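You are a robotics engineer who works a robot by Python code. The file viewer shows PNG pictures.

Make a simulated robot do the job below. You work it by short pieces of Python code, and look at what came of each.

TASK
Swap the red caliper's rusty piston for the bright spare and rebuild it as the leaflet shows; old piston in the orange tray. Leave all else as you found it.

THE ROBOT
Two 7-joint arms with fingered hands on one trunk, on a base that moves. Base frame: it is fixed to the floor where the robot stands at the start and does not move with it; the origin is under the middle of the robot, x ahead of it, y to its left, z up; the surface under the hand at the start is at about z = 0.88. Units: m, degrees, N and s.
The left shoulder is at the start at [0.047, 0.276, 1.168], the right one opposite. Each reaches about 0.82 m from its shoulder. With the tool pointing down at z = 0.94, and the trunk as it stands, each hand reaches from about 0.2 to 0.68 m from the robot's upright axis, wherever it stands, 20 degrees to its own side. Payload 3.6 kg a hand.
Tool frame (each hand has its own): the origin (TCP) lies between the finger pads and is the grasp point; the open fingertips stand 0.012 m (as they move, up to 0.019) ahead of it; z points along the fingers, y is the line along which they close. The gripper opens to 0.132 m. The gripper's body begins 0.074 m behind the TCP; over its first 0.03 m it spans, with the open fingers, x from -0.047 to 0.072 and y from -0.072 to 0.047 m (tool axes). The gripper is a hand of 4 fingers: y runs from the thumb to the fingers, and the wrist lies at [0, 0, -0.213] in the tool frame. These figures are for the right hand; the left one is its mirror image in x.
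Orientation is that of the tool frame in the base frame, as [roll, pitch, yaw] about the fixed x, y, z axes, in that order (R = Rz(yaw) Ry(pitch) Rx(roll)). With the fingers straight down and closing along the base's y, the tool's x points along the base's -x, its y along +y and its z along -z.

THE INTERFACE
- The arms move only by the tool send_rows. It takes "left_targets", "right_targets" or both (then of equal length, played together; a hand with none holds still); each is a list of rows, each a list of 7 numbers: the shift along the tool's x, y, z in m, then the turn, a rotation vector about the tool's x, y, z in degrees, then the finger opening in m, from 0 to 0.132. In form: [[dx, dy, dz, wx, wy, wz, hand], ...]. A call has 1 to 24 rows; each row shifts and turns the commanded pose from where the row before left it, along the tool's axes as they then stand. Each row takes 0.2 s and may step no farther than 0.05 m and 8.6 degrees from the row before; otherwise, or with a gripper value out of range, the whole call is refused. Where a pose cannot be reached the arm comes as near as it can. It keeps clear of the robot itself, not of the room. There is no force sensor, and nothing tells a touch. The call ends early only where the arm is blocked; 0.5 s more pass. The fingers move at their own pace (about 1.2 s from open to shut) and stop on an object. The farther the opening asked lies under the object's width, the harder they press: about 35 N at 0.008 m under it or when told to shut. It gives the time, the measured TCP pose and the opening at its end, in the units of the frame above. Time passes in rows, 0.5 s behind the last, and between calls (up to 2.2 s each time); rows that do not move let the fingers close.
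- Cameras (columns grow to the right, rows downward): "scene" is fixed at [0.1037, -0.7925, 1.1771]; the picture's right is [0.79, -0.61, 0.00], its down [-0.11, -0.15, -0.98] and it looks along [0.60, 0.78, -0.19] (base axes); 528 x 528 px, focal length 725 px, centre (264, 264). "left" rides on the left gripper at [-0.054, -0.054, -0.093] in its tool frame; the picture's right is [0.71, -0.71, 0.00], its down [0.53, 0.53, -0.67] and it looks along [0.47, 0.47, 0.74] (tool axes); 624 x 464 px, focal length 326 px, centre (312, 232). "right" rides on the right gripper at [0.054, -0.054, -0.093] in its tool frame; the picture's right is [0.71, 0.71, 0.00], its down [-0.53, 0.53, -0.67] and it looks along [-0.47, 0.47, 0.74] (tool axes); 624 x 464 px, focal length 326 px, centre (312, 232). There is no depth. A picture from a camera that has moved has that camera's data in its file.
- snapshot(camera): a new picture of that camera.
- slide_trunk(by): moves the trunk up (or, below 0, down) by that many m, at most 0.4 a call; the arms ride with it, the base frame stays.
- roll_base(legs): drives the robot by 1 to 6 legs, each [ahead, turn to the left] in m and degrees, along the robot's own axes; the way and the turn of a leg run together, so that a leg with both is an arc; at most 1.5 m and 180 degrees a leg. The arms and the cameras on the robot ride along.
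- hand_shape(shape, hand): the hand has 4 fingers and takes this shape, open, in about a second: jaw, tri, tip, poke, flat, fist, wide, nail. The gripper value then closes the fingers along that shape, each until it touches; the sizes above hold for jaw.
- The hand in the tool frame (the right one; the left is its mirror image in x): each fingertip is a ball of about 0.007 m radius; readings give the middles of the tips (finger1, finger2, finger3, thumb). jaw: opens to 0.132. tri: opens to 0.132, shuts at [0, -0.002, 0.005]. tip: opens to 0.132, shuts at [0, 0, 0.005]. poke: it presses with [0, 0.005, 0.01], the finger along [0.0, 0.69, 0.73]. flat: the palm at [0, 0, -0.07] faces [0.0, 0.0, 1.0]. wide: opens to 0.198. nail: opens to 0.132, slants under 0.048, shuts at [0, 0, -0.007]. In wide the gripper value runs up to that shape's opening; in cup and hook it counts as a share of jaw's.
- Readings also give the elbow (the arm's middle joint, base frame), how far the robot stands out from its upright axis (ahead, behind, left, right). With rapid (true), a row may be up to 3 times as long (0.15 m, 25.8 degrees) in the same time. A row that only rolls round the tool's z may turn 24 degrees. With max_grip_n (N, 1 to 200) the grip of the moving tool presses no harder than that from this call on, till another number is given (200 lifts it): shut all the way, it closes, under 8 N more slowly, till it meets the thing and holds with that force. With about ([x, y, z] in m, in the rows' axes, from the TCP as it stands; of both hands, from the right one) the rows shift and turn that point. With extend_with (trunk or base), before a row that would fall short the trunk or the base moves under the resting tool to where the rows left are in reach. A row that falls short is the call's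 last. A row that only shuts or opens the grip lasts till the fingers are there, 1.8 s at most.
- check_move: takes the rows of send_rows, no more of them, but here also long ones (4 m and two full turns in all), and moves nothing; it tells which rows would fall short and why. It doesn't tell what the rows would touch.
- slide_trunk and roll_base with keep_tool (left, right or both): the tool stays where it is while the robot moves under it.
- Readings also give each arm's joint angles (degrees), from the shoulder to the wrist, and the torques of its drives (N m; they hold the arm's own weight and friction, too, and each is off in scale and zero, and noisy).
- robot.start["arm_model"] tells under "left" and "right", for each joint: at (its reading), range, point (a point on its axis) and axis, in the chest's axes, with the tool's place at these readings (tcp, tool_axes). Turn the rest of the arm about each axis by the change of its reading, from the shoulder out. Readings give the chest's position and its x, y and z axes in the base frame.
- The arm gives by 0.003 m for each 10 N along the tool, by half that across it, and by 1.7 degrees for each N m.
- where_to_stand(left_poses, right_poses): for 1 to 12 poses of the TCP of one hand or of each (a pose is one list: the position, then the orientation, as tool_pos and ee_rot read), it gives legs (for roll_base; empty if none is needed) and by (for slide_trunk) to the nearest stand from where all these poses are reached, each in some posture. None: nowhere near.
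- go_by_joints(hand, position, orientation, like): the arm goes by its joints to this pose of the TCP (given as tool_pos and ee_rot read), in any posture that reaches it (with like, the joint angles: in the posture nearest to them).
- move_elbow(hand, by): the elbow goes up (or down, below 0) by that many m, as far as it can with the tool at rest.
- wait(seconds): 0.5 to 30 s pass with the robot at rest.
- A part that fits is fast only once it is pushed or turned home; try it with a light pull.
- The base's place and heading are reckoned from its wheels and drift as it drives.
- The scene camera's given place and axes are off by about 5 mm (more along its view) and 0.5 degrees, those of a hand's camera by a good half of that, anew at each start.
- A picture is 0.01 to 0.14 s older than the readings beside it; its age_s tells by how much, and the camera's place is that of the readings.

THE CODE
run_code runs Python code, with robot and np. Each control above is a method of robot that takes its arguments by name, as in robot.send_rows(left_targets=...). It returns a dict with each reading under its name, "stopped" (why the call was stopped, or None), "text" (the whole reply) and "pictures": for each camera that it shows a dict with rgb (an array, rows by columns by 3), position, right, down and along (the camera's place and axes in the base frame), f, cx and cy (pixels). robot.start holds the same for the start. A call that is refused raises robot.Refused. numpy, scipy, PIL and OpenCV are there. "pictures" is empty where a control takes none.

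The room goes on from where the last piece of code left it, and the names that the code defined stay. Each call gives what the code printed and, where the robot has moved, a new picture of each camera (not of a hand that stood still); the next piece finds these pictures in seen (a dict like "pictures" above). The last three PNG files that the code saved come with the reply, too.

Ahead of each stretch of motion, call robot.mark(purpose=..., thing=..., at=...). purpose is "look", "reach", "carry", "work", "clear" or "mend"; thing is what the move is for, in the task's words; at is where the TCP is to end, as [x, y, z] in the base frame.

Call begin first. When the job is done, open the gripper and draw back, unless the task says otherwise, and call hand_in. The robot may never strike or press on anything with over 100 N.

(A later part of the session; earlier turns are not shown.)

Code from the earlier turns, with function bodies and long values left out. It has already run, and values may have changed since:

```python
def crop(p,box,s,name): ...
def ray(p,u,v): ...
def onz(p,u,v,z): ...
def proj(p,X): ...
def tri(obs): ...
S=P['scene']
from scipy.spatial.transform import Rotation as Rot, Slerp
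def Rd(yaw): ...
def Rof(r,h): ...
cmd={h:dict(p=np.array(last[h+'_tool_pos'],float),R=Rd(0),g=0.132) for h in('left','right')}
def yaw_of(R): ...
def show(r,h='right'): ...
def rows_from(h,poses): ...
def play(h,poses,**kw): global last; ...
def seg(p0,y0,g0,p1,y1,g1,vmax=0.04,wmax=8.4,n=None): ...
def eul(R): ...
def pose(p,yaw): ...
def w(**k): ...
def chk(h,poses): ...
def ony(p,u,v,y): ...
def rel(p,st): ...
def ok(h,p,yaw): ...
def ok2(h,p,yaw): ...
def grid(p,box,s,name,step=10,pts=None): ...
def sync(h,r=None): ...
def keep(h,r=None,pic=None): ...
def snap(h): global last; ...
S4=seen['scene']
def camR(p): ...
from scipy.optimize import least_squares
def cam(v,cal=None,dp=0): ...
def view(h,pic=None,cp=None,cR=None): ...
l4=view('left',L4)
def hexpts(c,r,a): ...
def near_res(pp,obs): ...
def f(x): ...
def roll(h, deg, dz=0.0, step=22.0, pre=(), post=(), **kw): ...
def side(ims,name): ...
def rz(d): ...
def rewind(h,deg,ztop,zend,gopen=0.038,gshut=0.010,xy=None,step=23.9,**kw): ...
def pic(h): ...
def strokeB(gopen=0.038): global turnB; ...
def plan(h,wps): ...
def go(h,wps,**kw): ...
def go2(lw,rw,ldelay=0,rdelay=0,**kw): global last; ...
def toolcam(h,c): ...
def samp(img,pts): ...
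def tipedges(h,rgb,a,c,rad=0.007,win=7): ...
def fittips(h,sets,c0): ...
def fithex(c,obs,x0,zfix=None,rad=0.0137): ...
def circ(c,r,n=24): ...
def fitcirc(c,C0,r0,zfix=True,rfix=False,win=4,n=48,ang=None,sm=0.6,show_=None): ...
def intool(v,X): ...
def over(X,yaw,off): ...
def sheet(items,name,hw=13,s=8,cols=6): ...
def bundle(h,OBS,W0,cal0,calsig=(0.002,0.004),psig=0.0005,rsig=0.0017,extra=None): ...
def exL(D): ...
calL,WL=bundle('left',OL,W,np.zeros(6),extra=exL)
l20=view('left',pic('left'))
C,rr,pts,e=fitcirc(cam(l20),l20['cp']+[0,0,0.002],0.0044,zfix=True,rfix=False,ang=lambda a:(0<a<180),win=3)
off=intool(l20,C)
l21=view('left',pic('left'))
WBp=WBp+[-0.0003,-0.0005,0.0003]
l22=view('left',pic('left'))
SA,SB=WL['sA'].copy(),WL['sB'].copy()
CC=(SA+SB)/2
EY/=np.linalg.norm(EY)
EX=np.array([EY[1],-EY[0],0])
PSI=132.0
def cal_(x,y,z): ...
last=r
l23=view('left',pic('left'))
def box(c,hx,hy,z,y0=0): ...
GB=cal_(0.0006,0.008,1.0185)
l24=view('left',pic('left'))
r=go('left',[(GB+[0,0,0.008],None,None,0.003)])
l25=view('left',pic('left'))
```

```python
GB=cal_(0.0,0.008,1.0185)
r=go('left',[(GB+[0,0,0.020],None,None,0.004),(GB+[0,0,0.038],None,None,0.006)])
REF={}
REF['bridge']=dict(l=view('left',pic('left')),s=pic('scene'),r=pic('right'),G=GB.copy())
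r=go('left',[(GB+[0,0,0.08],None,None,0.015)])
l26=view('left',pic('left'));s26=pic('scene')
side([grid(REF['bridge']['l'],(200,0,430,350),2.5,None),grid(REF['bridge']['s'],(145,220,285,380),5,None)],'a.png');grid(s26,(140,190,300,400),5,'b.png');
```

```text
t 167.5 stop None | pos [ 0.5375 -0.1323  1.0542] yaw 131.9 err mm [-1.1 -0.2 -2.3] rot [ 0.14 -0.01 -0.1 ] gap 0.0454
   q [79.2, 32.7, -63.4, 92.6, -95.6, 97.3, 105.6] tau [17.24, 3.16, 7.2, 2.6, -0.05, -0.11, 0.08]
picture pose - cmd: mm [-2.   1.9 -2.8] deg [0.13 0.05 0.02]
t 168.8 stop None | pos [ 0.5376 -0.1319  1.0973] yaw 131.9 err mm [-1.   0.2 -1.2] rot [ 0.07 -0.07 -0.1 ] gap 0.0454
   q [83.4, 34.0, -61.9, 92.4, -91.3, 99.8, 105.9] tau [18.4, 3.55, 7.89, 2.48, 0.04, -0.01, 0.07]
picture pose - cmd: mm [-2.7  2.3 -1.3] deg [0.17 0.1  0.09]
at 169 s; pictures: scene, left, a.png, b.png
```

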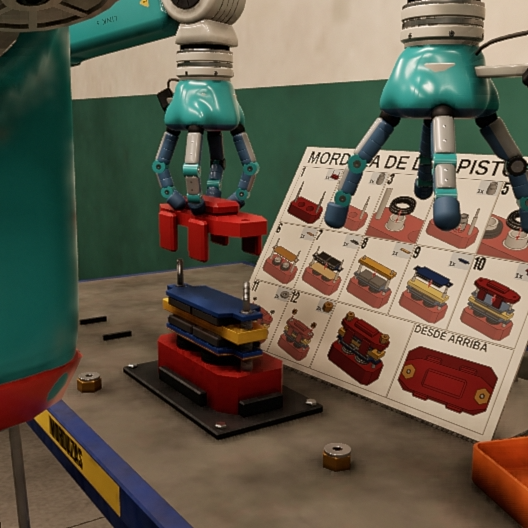

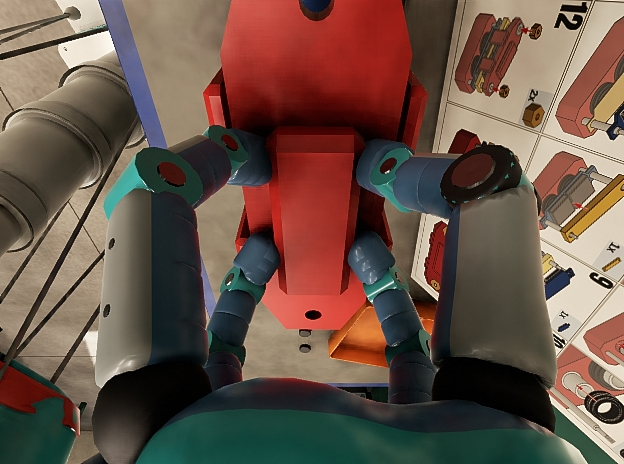

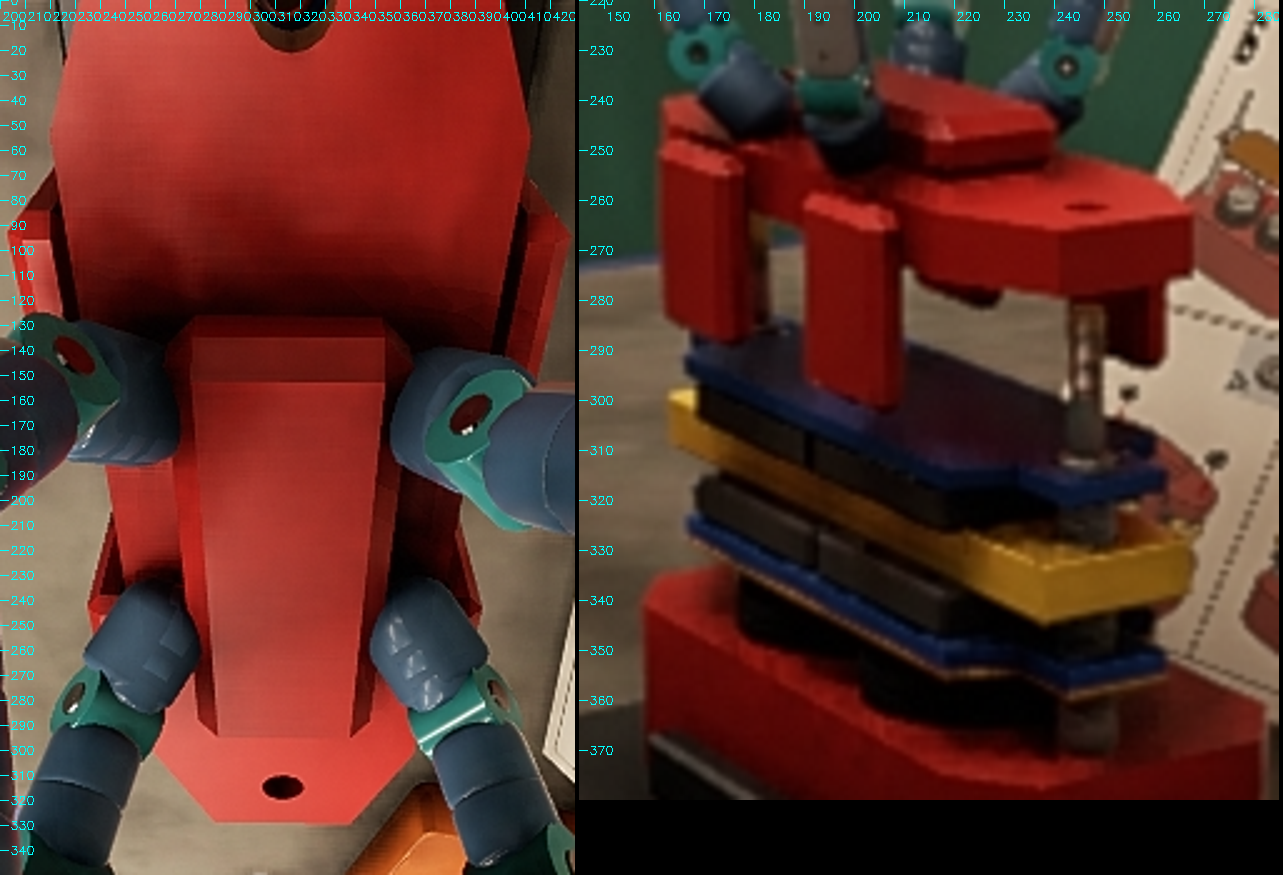

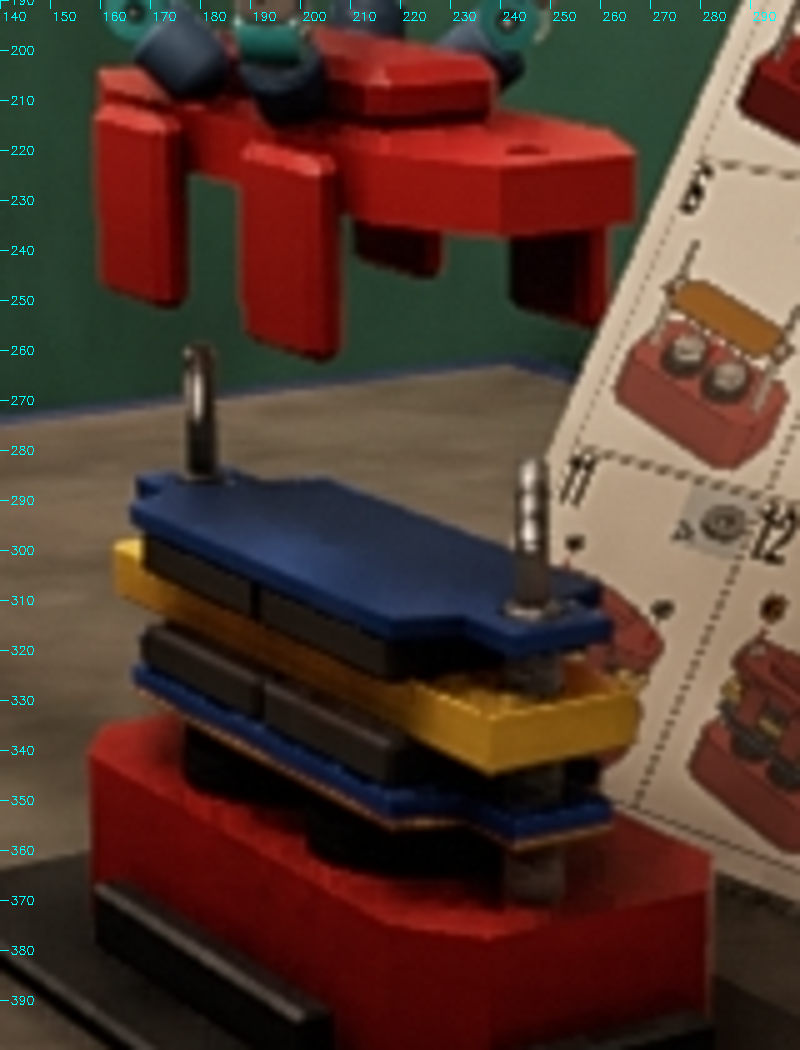

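```python
S0=s26
def scam(pic_,x=None):
    x=SCAL if x is None else x
    Rc=Rot.from_rotvec(x[3:]).as_matrix()@camR(S)
    return dict(rgb=pic_['rgb'],position=S['position']+x[:3],right=Rc[:,0],down=Rc[:,1],along=Rc[:,2],f=S['f'],cx=264.,cy=264.)
SO=[(SA,(246.4,282.4)),(SB,(179.6,259.3)),(WL['fr'],(220.5,424.3)),(WL['br'],(310.6,401.5)),(WL['fl'],(131.5,365.5)),(np.array([0.4302,-0.0503,0.897]),(89.6,376.6)),(np.array([0.5305,-0.3545,0.897]),(337.3,449.0))]
def f(x): return np.r_[np.concatenate([(proj(scam(S0,x),X)-q)/0.4 for X,q in SO]),(x[:3]-[0.013,0.016,0])/0.012,x[3:]/0.015]
s_=least_squares(f,np.r_[0.013,0.016,0,0,0,0],x_scale=0.001);SCAL=s_.x;print(SCAL,(s_.fun[:14]*0.4).round(1))
sheet([(str(i),scam(S0),X) for i,(X,q) in enumerate(SO)],'a.png',cols=4,s=10)
def zat(c,xp,yp,v):
    zs=np.linspace(0.86,1.15,600);vs=np.array([proj(c,cal_(xp,yp,z)) for z in zs]);i=np.argmin(abs(vs[:,1]-v));return round(zs[i],4),round(vs[i,0],1)
sc=scam(S0);print()
print('leg bottom',zat(sc,-0.034,-0.044,262.0),'bridge top',zat(sc,0,-0.073,220),'bridge bottom',zat(sc,-0.016,-0.088,236.8),zat(sc,-0.016,-0.088,223.3))
print('shoulder',zat(sc,0,-0.073,311))
print('pad2 top/bot',zat(sc,-0.011,-0.086,316),zat(sc,-0.011,-0.086,320.7))
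print('spacer top/bot',zat(sc,-0.016,-0.094,333.5),zat(sc,-0.016,-0.094,344.5))
print('pad1 top/bot/shim',zat(sc,-0.011,-0.086,353.3),zat(sc,-0.011,-0.086,358),zat(sc,-0.011,-0.086,359.5))
print('body top',zat(sc,0,-0.073,369.5))
```

```text
[ 0.01126957 -0.00067101  0.00419718 -0.00844371 -0.00079833  0.00663116] [ 0.4 -0.  -0.1  0.4  0.8  0.4  0.3 -0.3  0.8 -0.3 -1.4  0.1 -0.8 -0.2]
0 [246.8 282.4]; 1 [179.5 259.7]; 2 [221.3 424.7]; 3 [310.9 401.2]; 4 [132.3 365.2]; 5 [ 88.2 376.7]; 6 [336.5 448.8]; 
leg bottom (np.float64(1.042), np.float64(203.1)) bridge top (np.float64(1.0856), np.float64(247.0)) bridge bottom (np.float64(1.0721), np.float64(241.5)) (np.float64(1.0856), np.float64(241.5))
shoulder (np.float64(0.9927), np.float64(246.9))
pad2 top/bot (np.float64(0.9917), np.float64(244.6)) (np.float64(0.9868), np.float64(244.6))
spacer top/bot (np.float64(0.9767), np.float64(244.7)) (np.float64(0.9651), np.float64(244.7))
pad1 top/bot/shim (np.float64(0.953), np.float64(244.6)) (np.float64(0.9481), np.float64(244.6)) (np.float64(0.9467), np.float64(244.6))
body top (np.float64(0.9302), np.float64(246.8))
at 169 s; pictures: a.png
```

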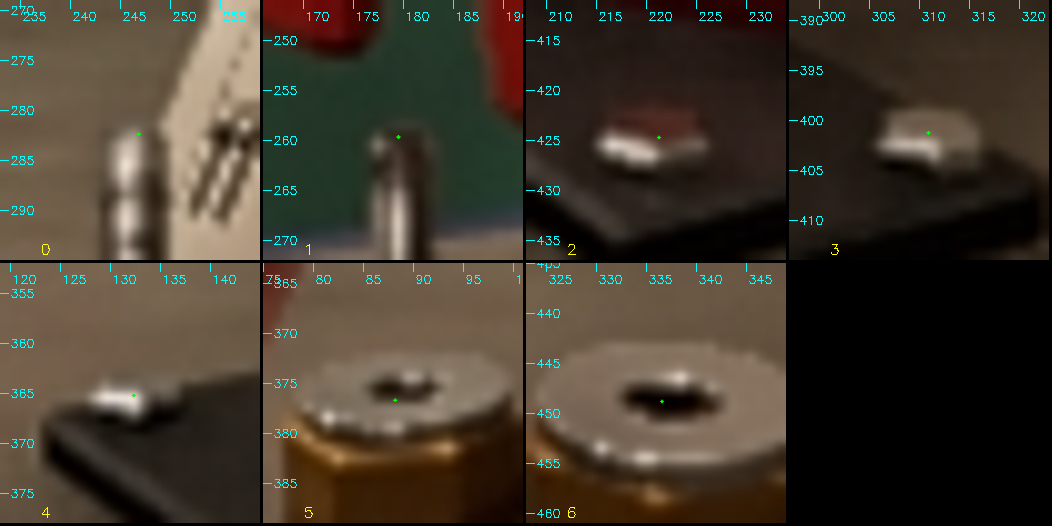

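```python
ZT=0.8835
PBr=np.array([0.47,0.33,0.940])
robot.mark(purpose='carry',thing='red bridge of the caliper',at=list(PBr))
r=go('left',[([0.535,-0.11,1.10],None,None,0.025),([0.505,0.06,1.095],None,None,0.04),([0.48,0.24,1.04],None,None,0.04),([0.47,0.315,0.99],None,None,0.033),(PBr+[0,0,0.02],None,None,0.02),(PBr+[0,0,0.004],None,None,0.008)])
r=go('left',[(PBr+[0,0,-0.001],None,None,0.0025)])
l27=view('left',pic('left'))
```

```text
t 173.6 stop None | pos [0.4689 0.3303 0.9425] yaw 131.9 err mm [-1.1  0.3 -1.5] rot [ 0.07 -0.07 -0.1 ] gap 0.0454
   q [48.2, 75.1, -57.3, 73.2, -91.8, 76.9, 39.1] tau [14.96, 10.89, 6.89, 1.41, 0.01, 0.07, 0.15]
t 174.5 stop None | pos [0.4692 0.3323 0.9386] yaw 132.0 err mm [-0.8  2.3 -0.4] rot [ 0.07 -0.07  0.  ] gap 0.0454
   q [47.9, 74.7, -57.4, 72.8, -92.0, 76.5, 39.0] tau [14.05, 10.55, 6.89, 1.77, 0.01, -0.01, 0.06]
picture pose - cmd: mm [-3.3  1.3 -1.8] deg [0.12 0.01 0.03]
at 175 s; pictures: scene, left
```

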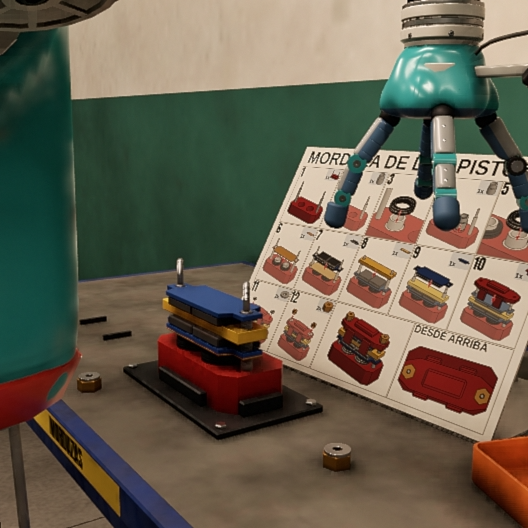

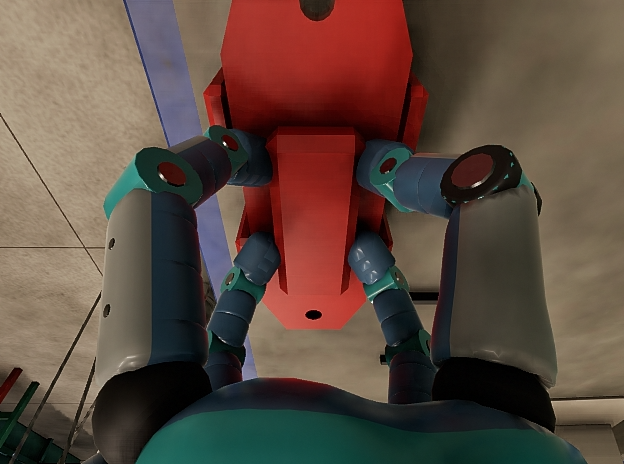

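```python
PBr=PBr+[0,0,-0.0025]
r=go('left',[(PBr,None,None)])
l27=view('left',pic('left'))
robot.mark(purpose='clear',thing='red bridge of the caliper',at=list(PBr+[0,0,0.03]))
r=go('left',[(None,None,0.066),(PBr+[0,0,0.025],None,None,0.012)])
l28=view('left',pic('left'))
robot.mark(purpose='reach',thing='upper brake pad',at=list(cal_(0,0.016,0.9945)))
r=go('left',[([0.485,0.24,1.03],None,0.09),([0.53,-0.05,1.065],None,0.10),(cal_(0,0.016,1.045),None,None,0.03),(cal_(0,0.016,1.025),None,None,0.01)])
l29=view('left',pic('left'))
side([grid(l27,(200,0,430,350),2.5,None),grid(l28,(200,0,430,350),2.5,None)],'a.png');grid(l29,(190,0,440,330),3.4,'b.png',pts=proj(cam(l29),np.r_[box(0,0.025,0.055,0.9917),[SA,SB]]));
```

```text
t 175.2 stop None | pos [0.4692 0.3309 0.9364] yaw 132.0 err mm [-0.8  0.9 -1.1] rot [ 0.07 -0.07  0.  ] gap 0.0454
   q [47.8, 74.6, -57.5, 72.6, -92.0, 76.4, 39.0] tau [14.39, 9.79, 6.05, 1.55, 0.0, 0.01, 0.03]
picture pose - cmd: mm [-2.1  1.  -1. ] deg [0.1  0.01 0.03]
t 178.0 stop None | pos [0.4696 0.3302 0.9611] yaw 132.0 err mm [-0.4  0.2 -1.4] rot [ 0.07 -0.07  0.  ] gap 0.0676
   q [49.4, 76.3, -56.7, 74.1, -91.1, 78.8, 39.4] tau [11.16, 8.76, 5.47, 1.51, -0.04, -0.16, 0.09]
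picture pose - cmd: mm [-1.7  1.3 -2.2] deg [ 0.06 -0.09  0.05]
t 181.6 stop None | pos [ 0.5368 -0.1235  1.0222] yaw 132.0 err mm [-2.3  0.6 -2.8] rot [ 0.07 -0.07  0.  ] gap 0.0981
   q [76.8, 33.7, -66.3, 93.2, -97.5, 93.7, 104.7] tau [14.97, 3.21, 5.23, 2.38, -0.09, 0.0, 0.01]
picture pose - cmd: mm [-3.   2.  -3.8] deg [0.07 0.01 0.13]
at 182 s; pictures: scene, left, a.png, b.png
```

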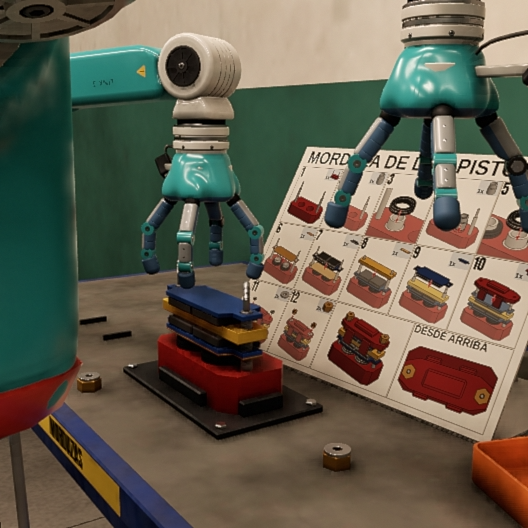

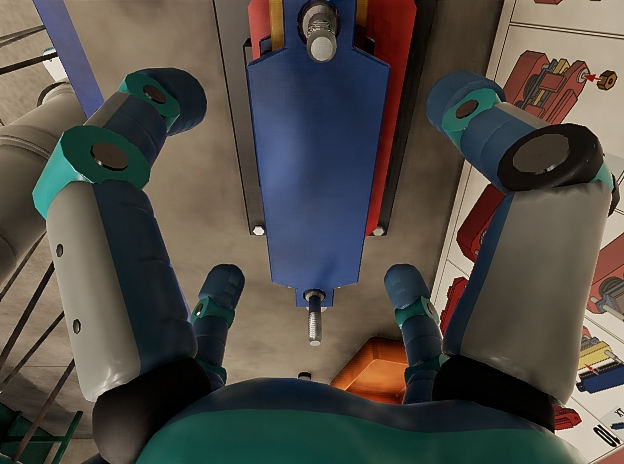

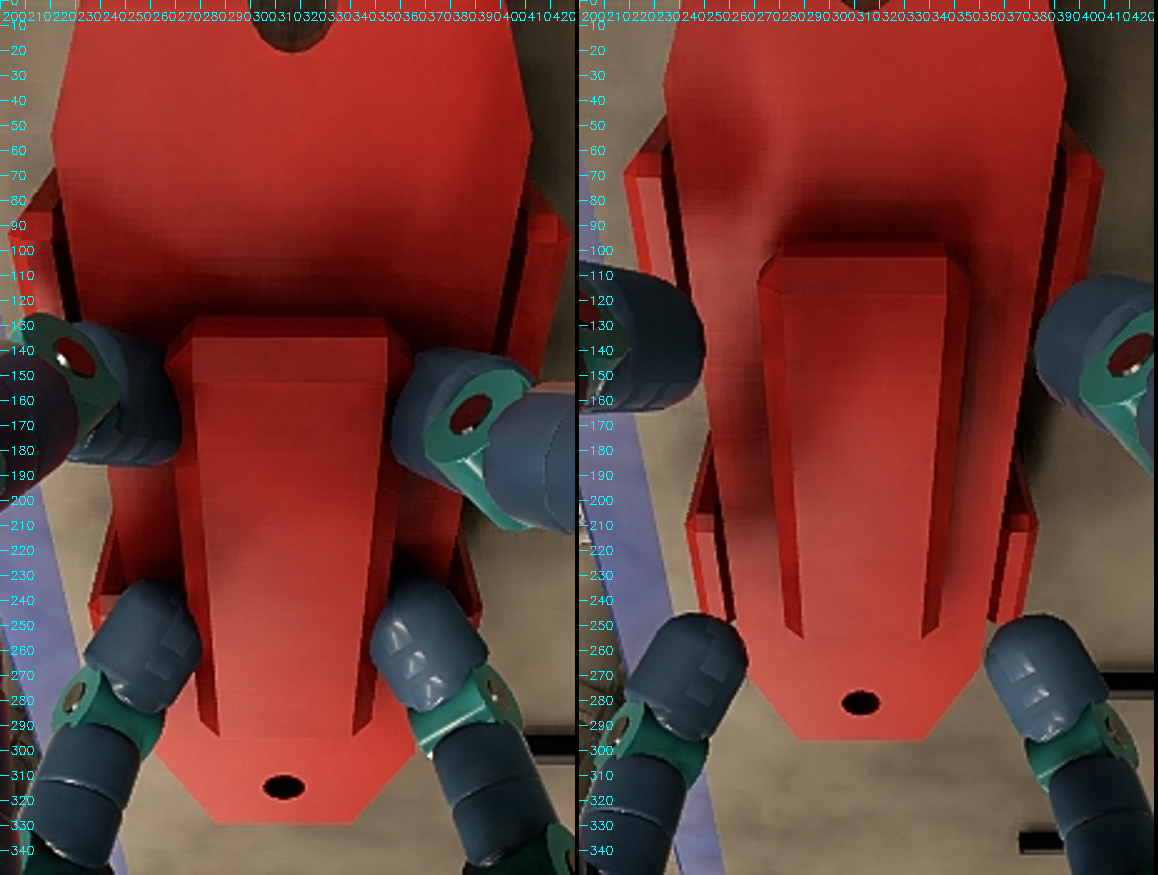

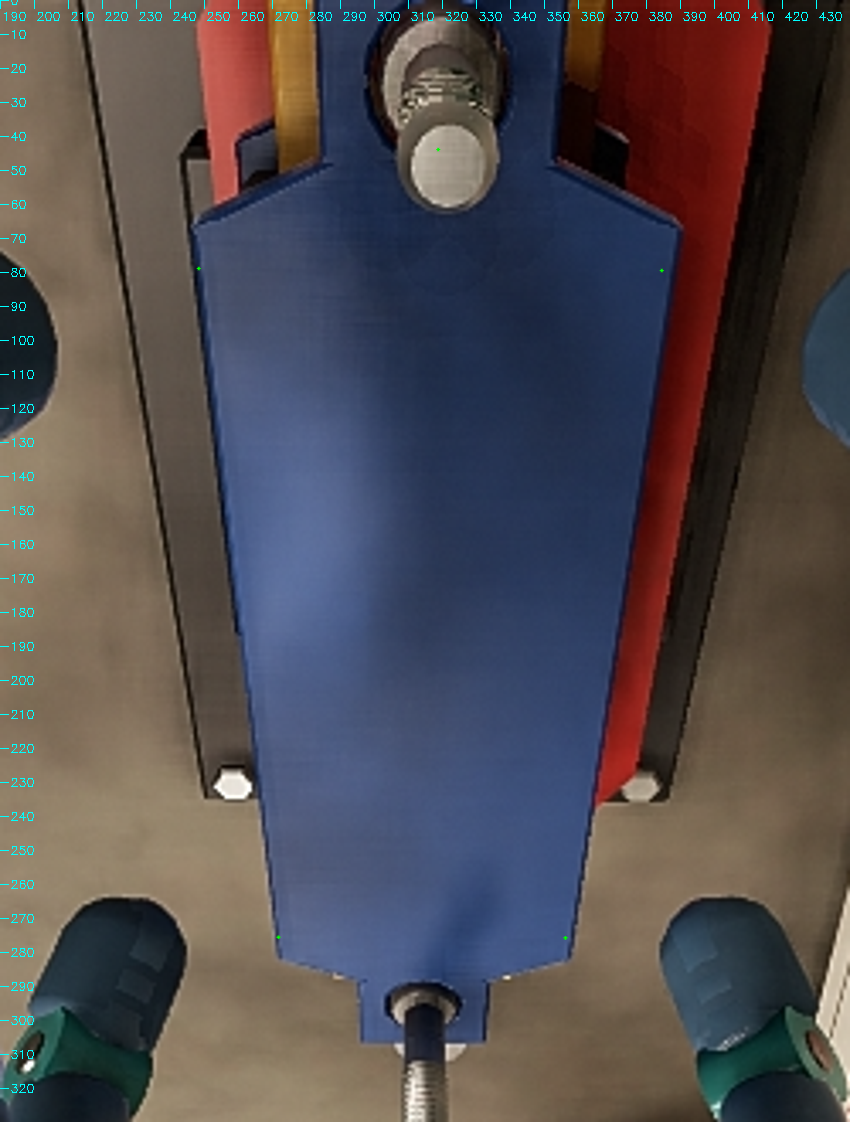

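```python
def pnp(v,obs,rsig=0.0015,psig=0.003):
    def f(d):
        v2=dict(v);v2['cR']=Rot.from_rotvec(d[3:]).as_matrix()@v['cR'];c=cam(v2,None,d[:3])
        return np.r_[np.concatenate([(proj(c,X)-q)/0.4 for X,q in obs]),d[:3]/psig,d[3:]/rsig]
    s_=least_squares(f,np.zeros(6),x_scale=0.001);d=s_.x
    v2=dict(v);v2['cR']=Rot.from_rotvec(d[3:]).as_matrix()@v['cR'];v2['cp']=v['cp']+d[:3]
    print('hand - cmd: x\',y\',z mm',(np.array([d[:3]@EX,d[:3]@EY,d[2]])*1000).round(2),'deg',np.degrees(d[3:]).round(2),'res',(s_.fun[:-6]*0.4).round(1))
    return v2
def incal(X): X=np.array(X)-CC;return np.array([X@EX,X@EY,X[2]+CC[2]]).round(4)
sheet([(k,cam(l29),X) for k,X in (('sB',SB),('sA',SA),('fr',WL['fr']),('br',WL['br']))],'a.png',hw=20,s=7,cols=4)
```

```text
sB [318.7  43.9]; sA [314.1 338.5]; fr [258.3 229.1]; br [377.6 229.3];
at 182 s; pictures: a.png
```

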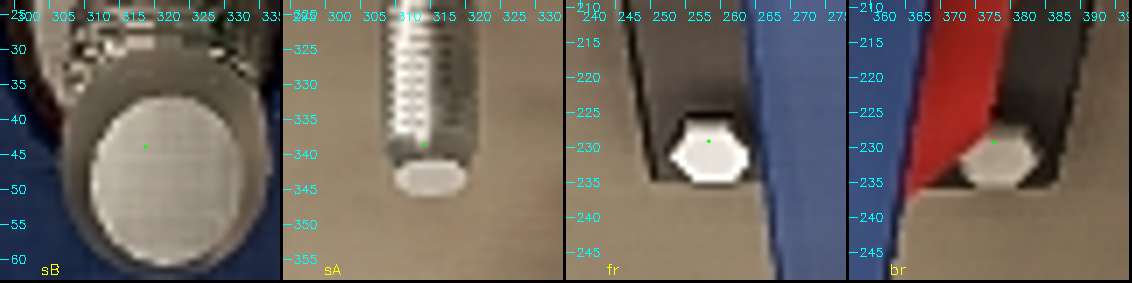

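```python
l29p=pnp(l29,[(SB,(321.6,48.7)),(SA,(315.1,343.2)),(WL['fr'],(258.3,231)),(WL['br'],(378.2,231.8))])
l30=view('left',pic('left'))
sheet([(k,cam(l30),X) for k,X in (('sB',SB),('sA',SA),('fr',WL['fr']),('br',WL['br']))],'a.png',hw=20,s=7,cols=4)
c=cam(l29p);print()
for q in [(246.3,66.3),(390.5,66.8),(271.3,281.8),(358,282),(283.5,47),(355,47),(296,306.3),(333,306.3)]:print(incal(onz(c,*q,0.9912)))
C,rr,pts,e=fitcirc(c,cal_(0,-0.073,0.9917),0.007,ang=lambda a:not(235<a<305),win=3);print(incal(C),rr)
```

```text
hand - cmd: x',y',z mm [-0.62  0.57 -2.49] deg [-0.01 -0.03  0.07] res [-0.1 -0.  -0.1 -0.1  0.2  0.3  0.2 -0.2]
picture pose - cmd: mm [-3.   2.  -3.8] deg [0.07 0.01 0.13]
sB [318.7  43.9]; sA [314.1 338.5]; fr [258.3 229.1]; br [377.6 229.3]; 
[-0.0255  0.0603  0.9912]
[0.0254 0.0604 0.9912]
[-0.0259 -0.0578  0.9912]
[ 0.0257 -0.0578  0.9912]
[-0.012   0.0664  0.9912]
[0.0123 0.0666 0.9912]
[-0.0119 -0.0823  0.9912]
[ 0.012  -0.0823  0.9912]
[ 1.000e-04 -7.220e-02  9.917e-01] 0.005592022675724078
at 182 s; pictures: a.png
```

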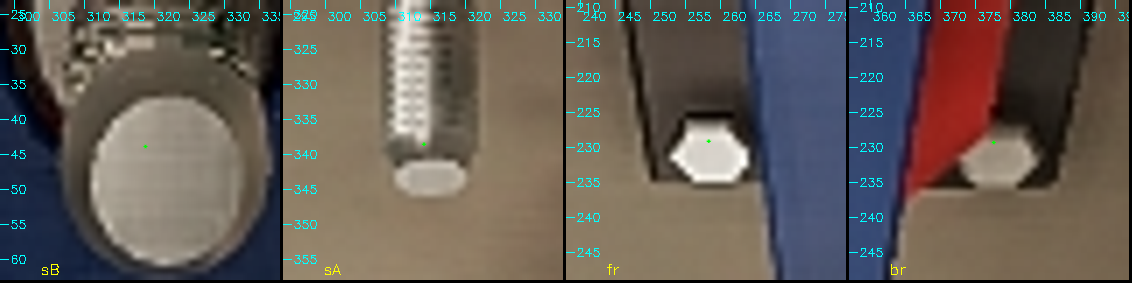

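```python
def studs(v,win=7):
    c=cam(v);obs=[]
    for X,w_ in((SB,win),(SA,min(win,5))):
        q=proj(c,X)
        if q[1]<14 or q[1]>372: continue
        obs.append((X,q))
    return obs
GP2=cal_(0.0005,0.0155,0.9955)
r=go('left',[(GP2+[0,0,0.008],None,0.096,0.011),(GP2,None,None,0.004)])
l31=view('left',pic('left'))
sheet([(k,cam(l31),X) for k,X in (('sB',SB),('sA',SA),('fr',WL['fr']),('br',WL['br']))],'a.png',hw=26,s=5.5,cols=4)
sc=scam(pic('scene'))
tips=lambda a,z=0.005:cmd['left']['p']+np.array([[-a,0,z],[0,a,z],[a,0,z],[0,-a,z]])@cmd['left']['R'].T
grid(sc,(135,260,290,360),7,'b.png',pts=proj(sc,tips(0.055)));
```

```text
t 182.7 stop None | pos [ 0.5385 -0.1232  0.9935] yaw 132.0 err mm [-1.   1.4 -2. ] rot [ 0.07 -0.07  0.  ] gap 0.0967
   q [74.5, 32.8, -68.1, 92.2, -100.0, 91.3, 104.0] tau [15.79, 2.71, 5.57, 2.35, -0.11, -0.06, 0.06]
picture pose - cmd: mm [-3.2  3.1 -3.1] deg [ 0.03 -0.07  0.09]
sB [318.8  77.3]; sA [313.4 392.8]; fr [253.5 251.5]; br [382.4 251.7];
at 183 s; pictures: scene, left, a.png, b.png
```

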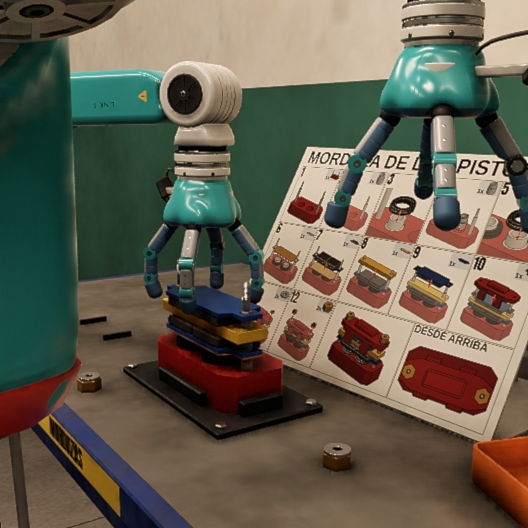

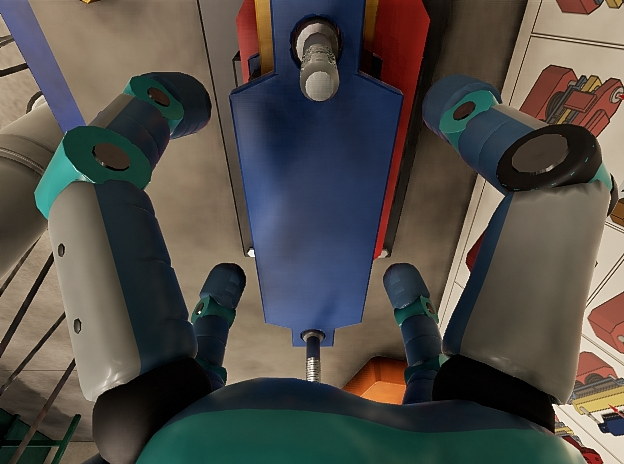

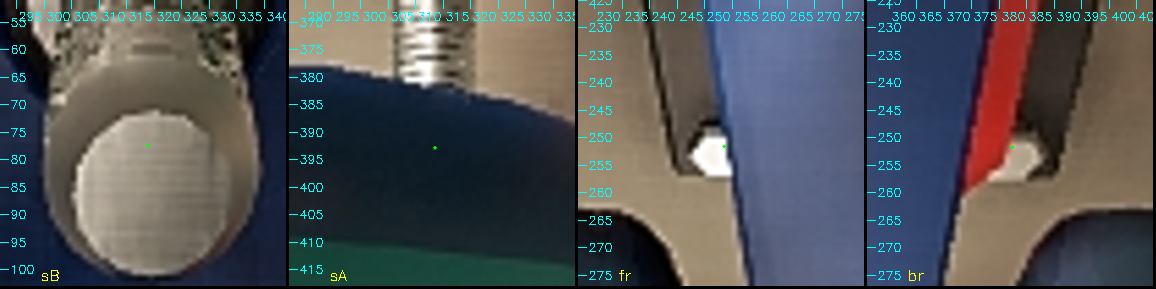

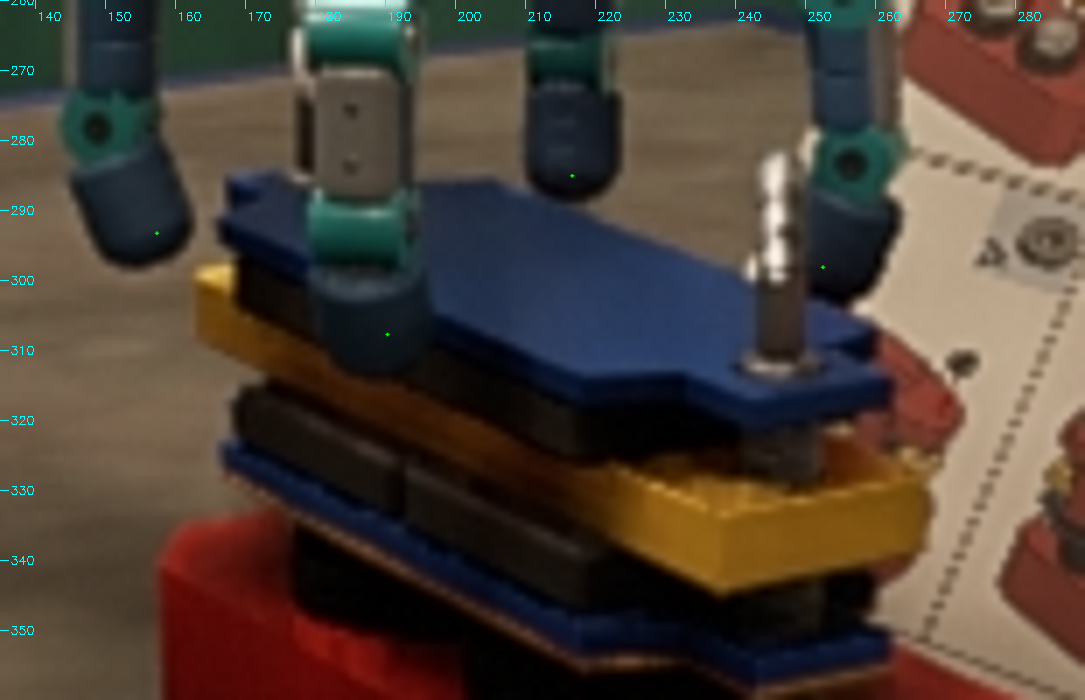

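```python
print(last['left_fingertips'])
sc=scam(pic('scene'))
def ballpts(c,C,r=0.007):
    v=C-c['position'];v/=np.linalg.norm(v);a=np.cross(v,[0,0,1]);a/=np.linalg.norm(a);b=np.cross(v,a)
    t=np.linspace(0,2*np.pi,20,endpoint=False);return proj(c,C+r*(np.outer(np.cos(t),a)+np.outer(np.sin(t),b)))
pts=np.concatenate([ballpts(sc,C) for C in tips(0.055)]+[proj(sc,np.r_[box(0,0.0257,0.059,0.9917),box(0,0.012,0.0835,0.9917),[SA,SB]])])
grid(sc,(135,260,290,330),8,'a.png',pts=pts)
sc4=scam(S4);T4=l4['cp']+np.array([[-.037,0,.005],[0,.037,.005],[.037,0,.005],[0,-.037,.005]])@l4['cR'].T
grid(sc4,(120,205,275,290),8,'b.png',pts=np.concatenate([ballpts(sc4,C) for C in T4]+[proj(sc4,np.array([SA,SB]))]))
c=cam(l31);grid(c,(110,50,520,340),3,'c.png',pts=np.concatenate([ballpts(c,C) for C in tips(0.055)]));
```

```text
[[-0.0548, 0.0001, 0.0053], [-0.0001, 0.0559, 0.0052], [0.0546, 0.0004, 0.0049], [0.0007, -0.0546, 0.0052]]
at 183 s; pictures: a.png, b.png, c.png
```

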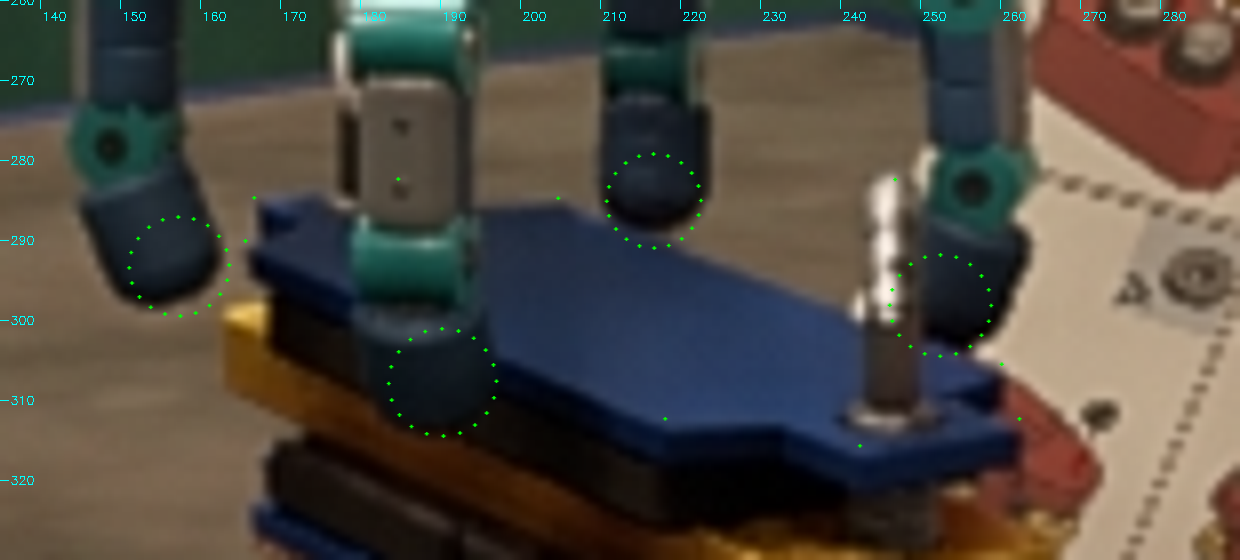

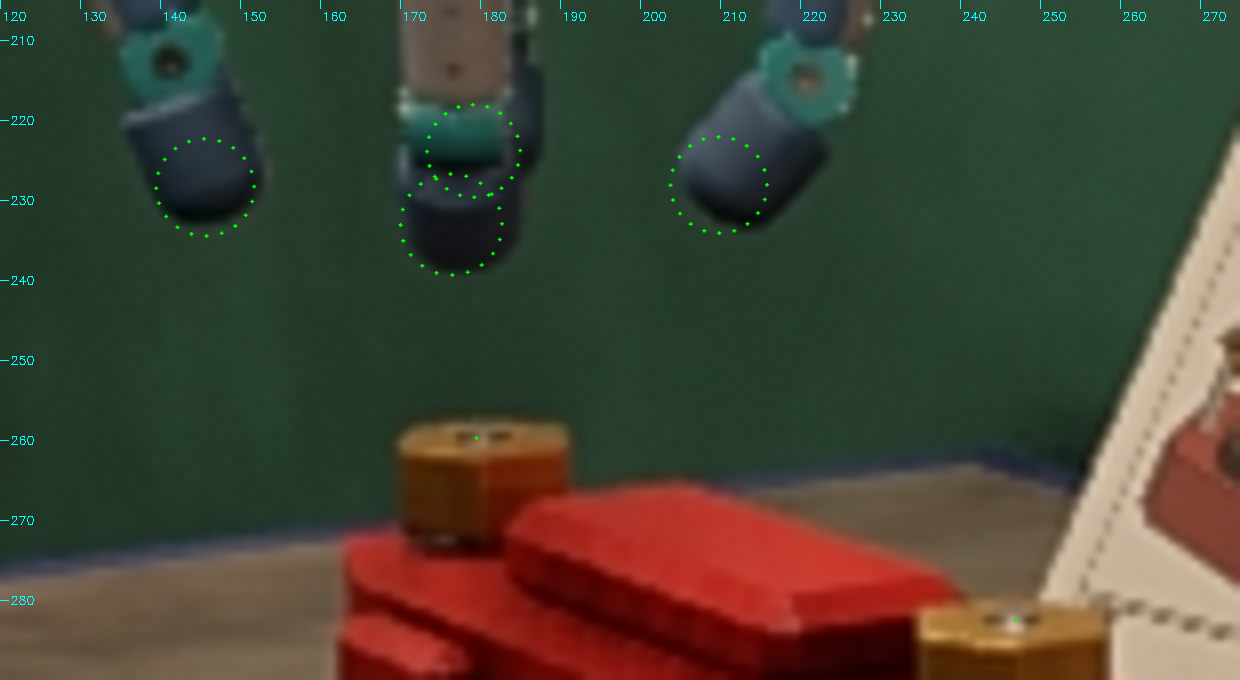

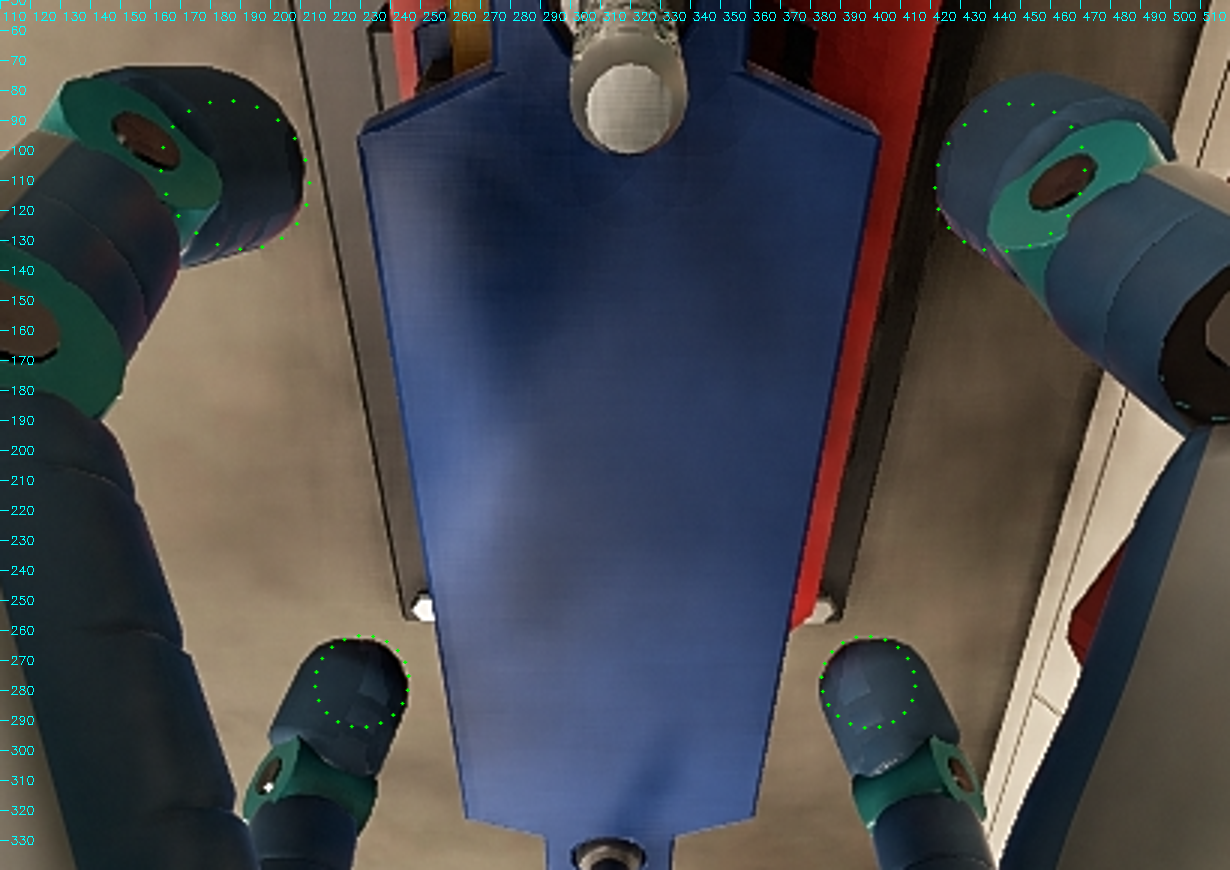

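```python
GP2=cal_(0.0003,0.0152,0.9932)
r=go('left',[(GP2,None,None),(None,None,0.068)],max_grip_n=15);print(r['left_fingertips'])
l32=view('left',pic('left'))
robot.mark(purpose='carry',thing='upper brake pad',at=[0.625,0.146,0.90])
r=go('left',[(GP2+[0,0,0.012],None,None,0.004)]);print(r['left_fingertips'])
l33=view('left',pic('left'))
side([grid(l32,(200,0,430,350),2.5,None),grid(l33,(200,0,430,350),2.5,None)],'a.png');grid(pic('scene'),(140,250,290,370),6,'b.png');
```

```text
t 184.0 stop None | pos [ 0.5359 -0.1247  0.991 ] yaw 132.0 err mm [-3.4  0.2 -2.2] rot [ 0.07 -0.07  0.  ] gap 0.0719
   q [74.3, 32.6, -68.2, 92.2, -100.2, 91.1, 104.3] tau [15.85, 4.33, 5.41, 2.16, -0.38, -0.04, -0.02]
[[-0.04, 0.0003, 0.0053], [0.0004, 0.0415, 0.0043], [0.0432, 0.0, 0.0048], [-0.0005, -0.0443, 0.0049]]
picture pose - cmd: mm [-4.4  3.2 -2.1] deg [ 0.13 -0.05  0.06]
t 185.1 stop None | pos [ 0.5393 -0.1231  1.0031] yaw 132.1 err mm [-0.   1.8 -2.1] rot [ 0.28 -0.01  0.1 ] gap 0.0719
   q [75.4, 32.8, -67.6, 92.0, -99.3, 92.1, 104.2] tau [17.82, 2.84, 6.85, 2.42, 0.07, 0.03, -0.01]
[[-0.04, 0.0003, 0.0053], [0.0004, 0.0415, 0.0043], [0.0432, 0.0, 0.0048], [-0.0005, -0.0443, 0.0049]]
picture pose - cmd: mm [ 0.3  2.7 -2.4] deg [0.18 0.08 0.09]
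at 185 s; pictures: scene, left, a.png, b.png
```

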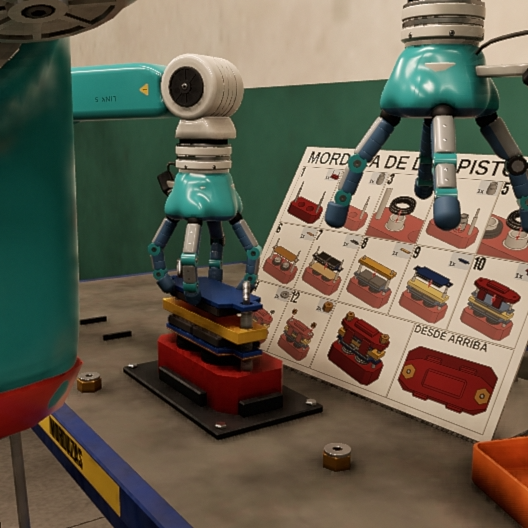

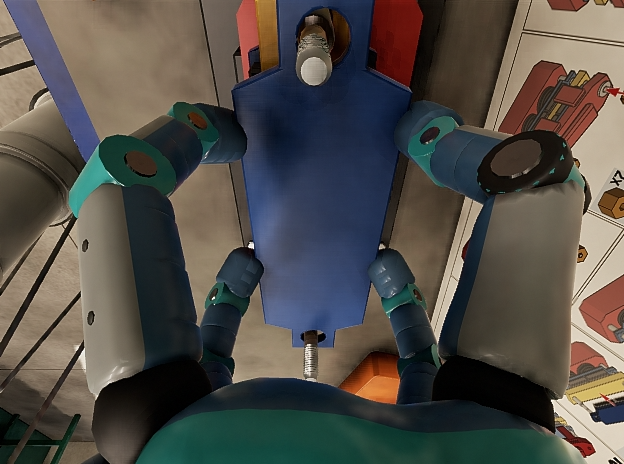

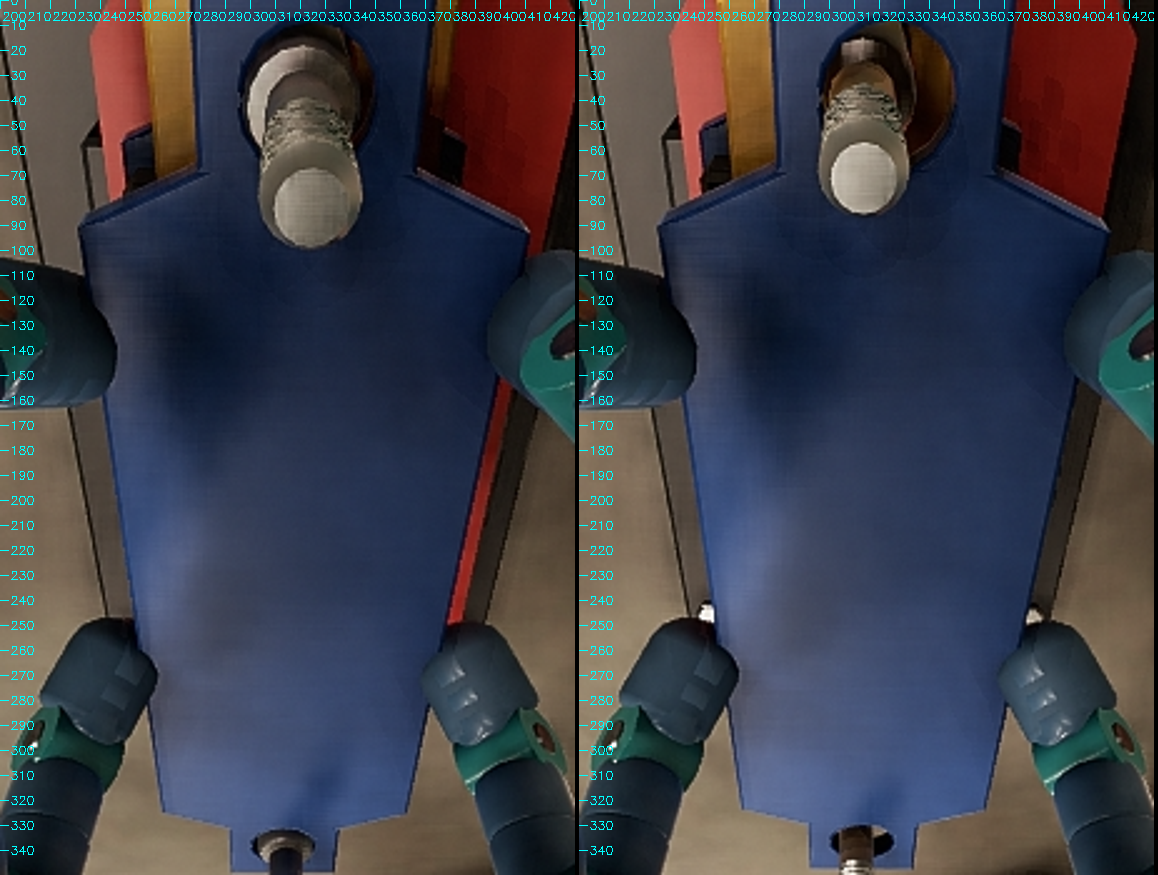

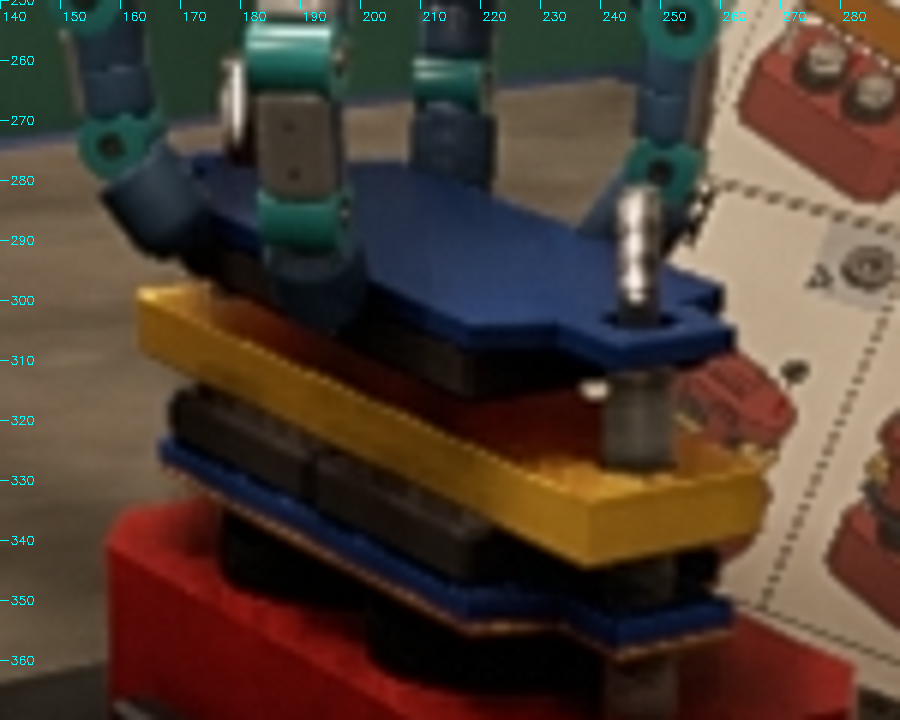

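```python
GP2c=cal_(-0.0015,0.0152,0.9932)
PP2=np.array([0.632,0.15,0.8990])
robot.mark(purpose='carry',thing='upper brake pad',at=list(PP2))
r=go('left',[(GP2c+[0,0,0.024],None,None,0.006),(GP2c+[0,0,0.062],None,None,0.013)])
l34=view('left',pic('left'))
r=go('left',[([0.545,-0.09,1.06],None,None,0.03),([0.59,0.06,1.052],None,None,0.04),([0.628,0.14,0.99],None,None,0.037),(PP2+[0,0,0.03],None,None,0.03),(PP2+[0,0,0.004],None,None,0.009)])
l35=view('left',pic('left'));sc=scam(pic('scene'))
grid(sc,(70,260,220,370),7,'b.png',pts=proj(sc,np.array([PP2+[dx,dy,0]-0.0152*EY for dx,dy in((-0.02,-0.055),(0.02,-0.055),(-0.02,0.055))])*[1,1,0]+[0,0,ZT]));
```

```text
t 186.8 stop None | pos [ 0.5366 -0.125   1.0542] yaw 132.1 err mm [-0.9 -0.2 -1. ] rot [ 0.28 -0.01  0.1 ] gap 0.0719
   q [79.7, 34.4, -64.4, 93.6, -94.5, 96.5, 105.4] tau [17.04, 2.71, 7.12, 2.15, -0.06, -0.07, 0.01]
picture pose - cmd: mm [-2.1  2.5 -1.7] deg [ 0.3  -0.02  0.13]
t 190.3 stop None | pos [0.6309 0.1487 0.901 ] yaw 132.0 err mm [-1.1 -1.3 -2. ] rot [ 0.22  0.06 -0.  ] gap 0.0718
   q [66.5, 39.0, -66.7, 45.0, -99.0, 78.2, 49.4] tau [20.21, 6.2, 4.64, 2.19, 0.04, -0.02, -0.01]
picture pose - cmd: mm [-2.1  1.4 -3.4] deg [0.2  0.12 0.08]
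at 190 s; pictures: scene, left, b.png
```

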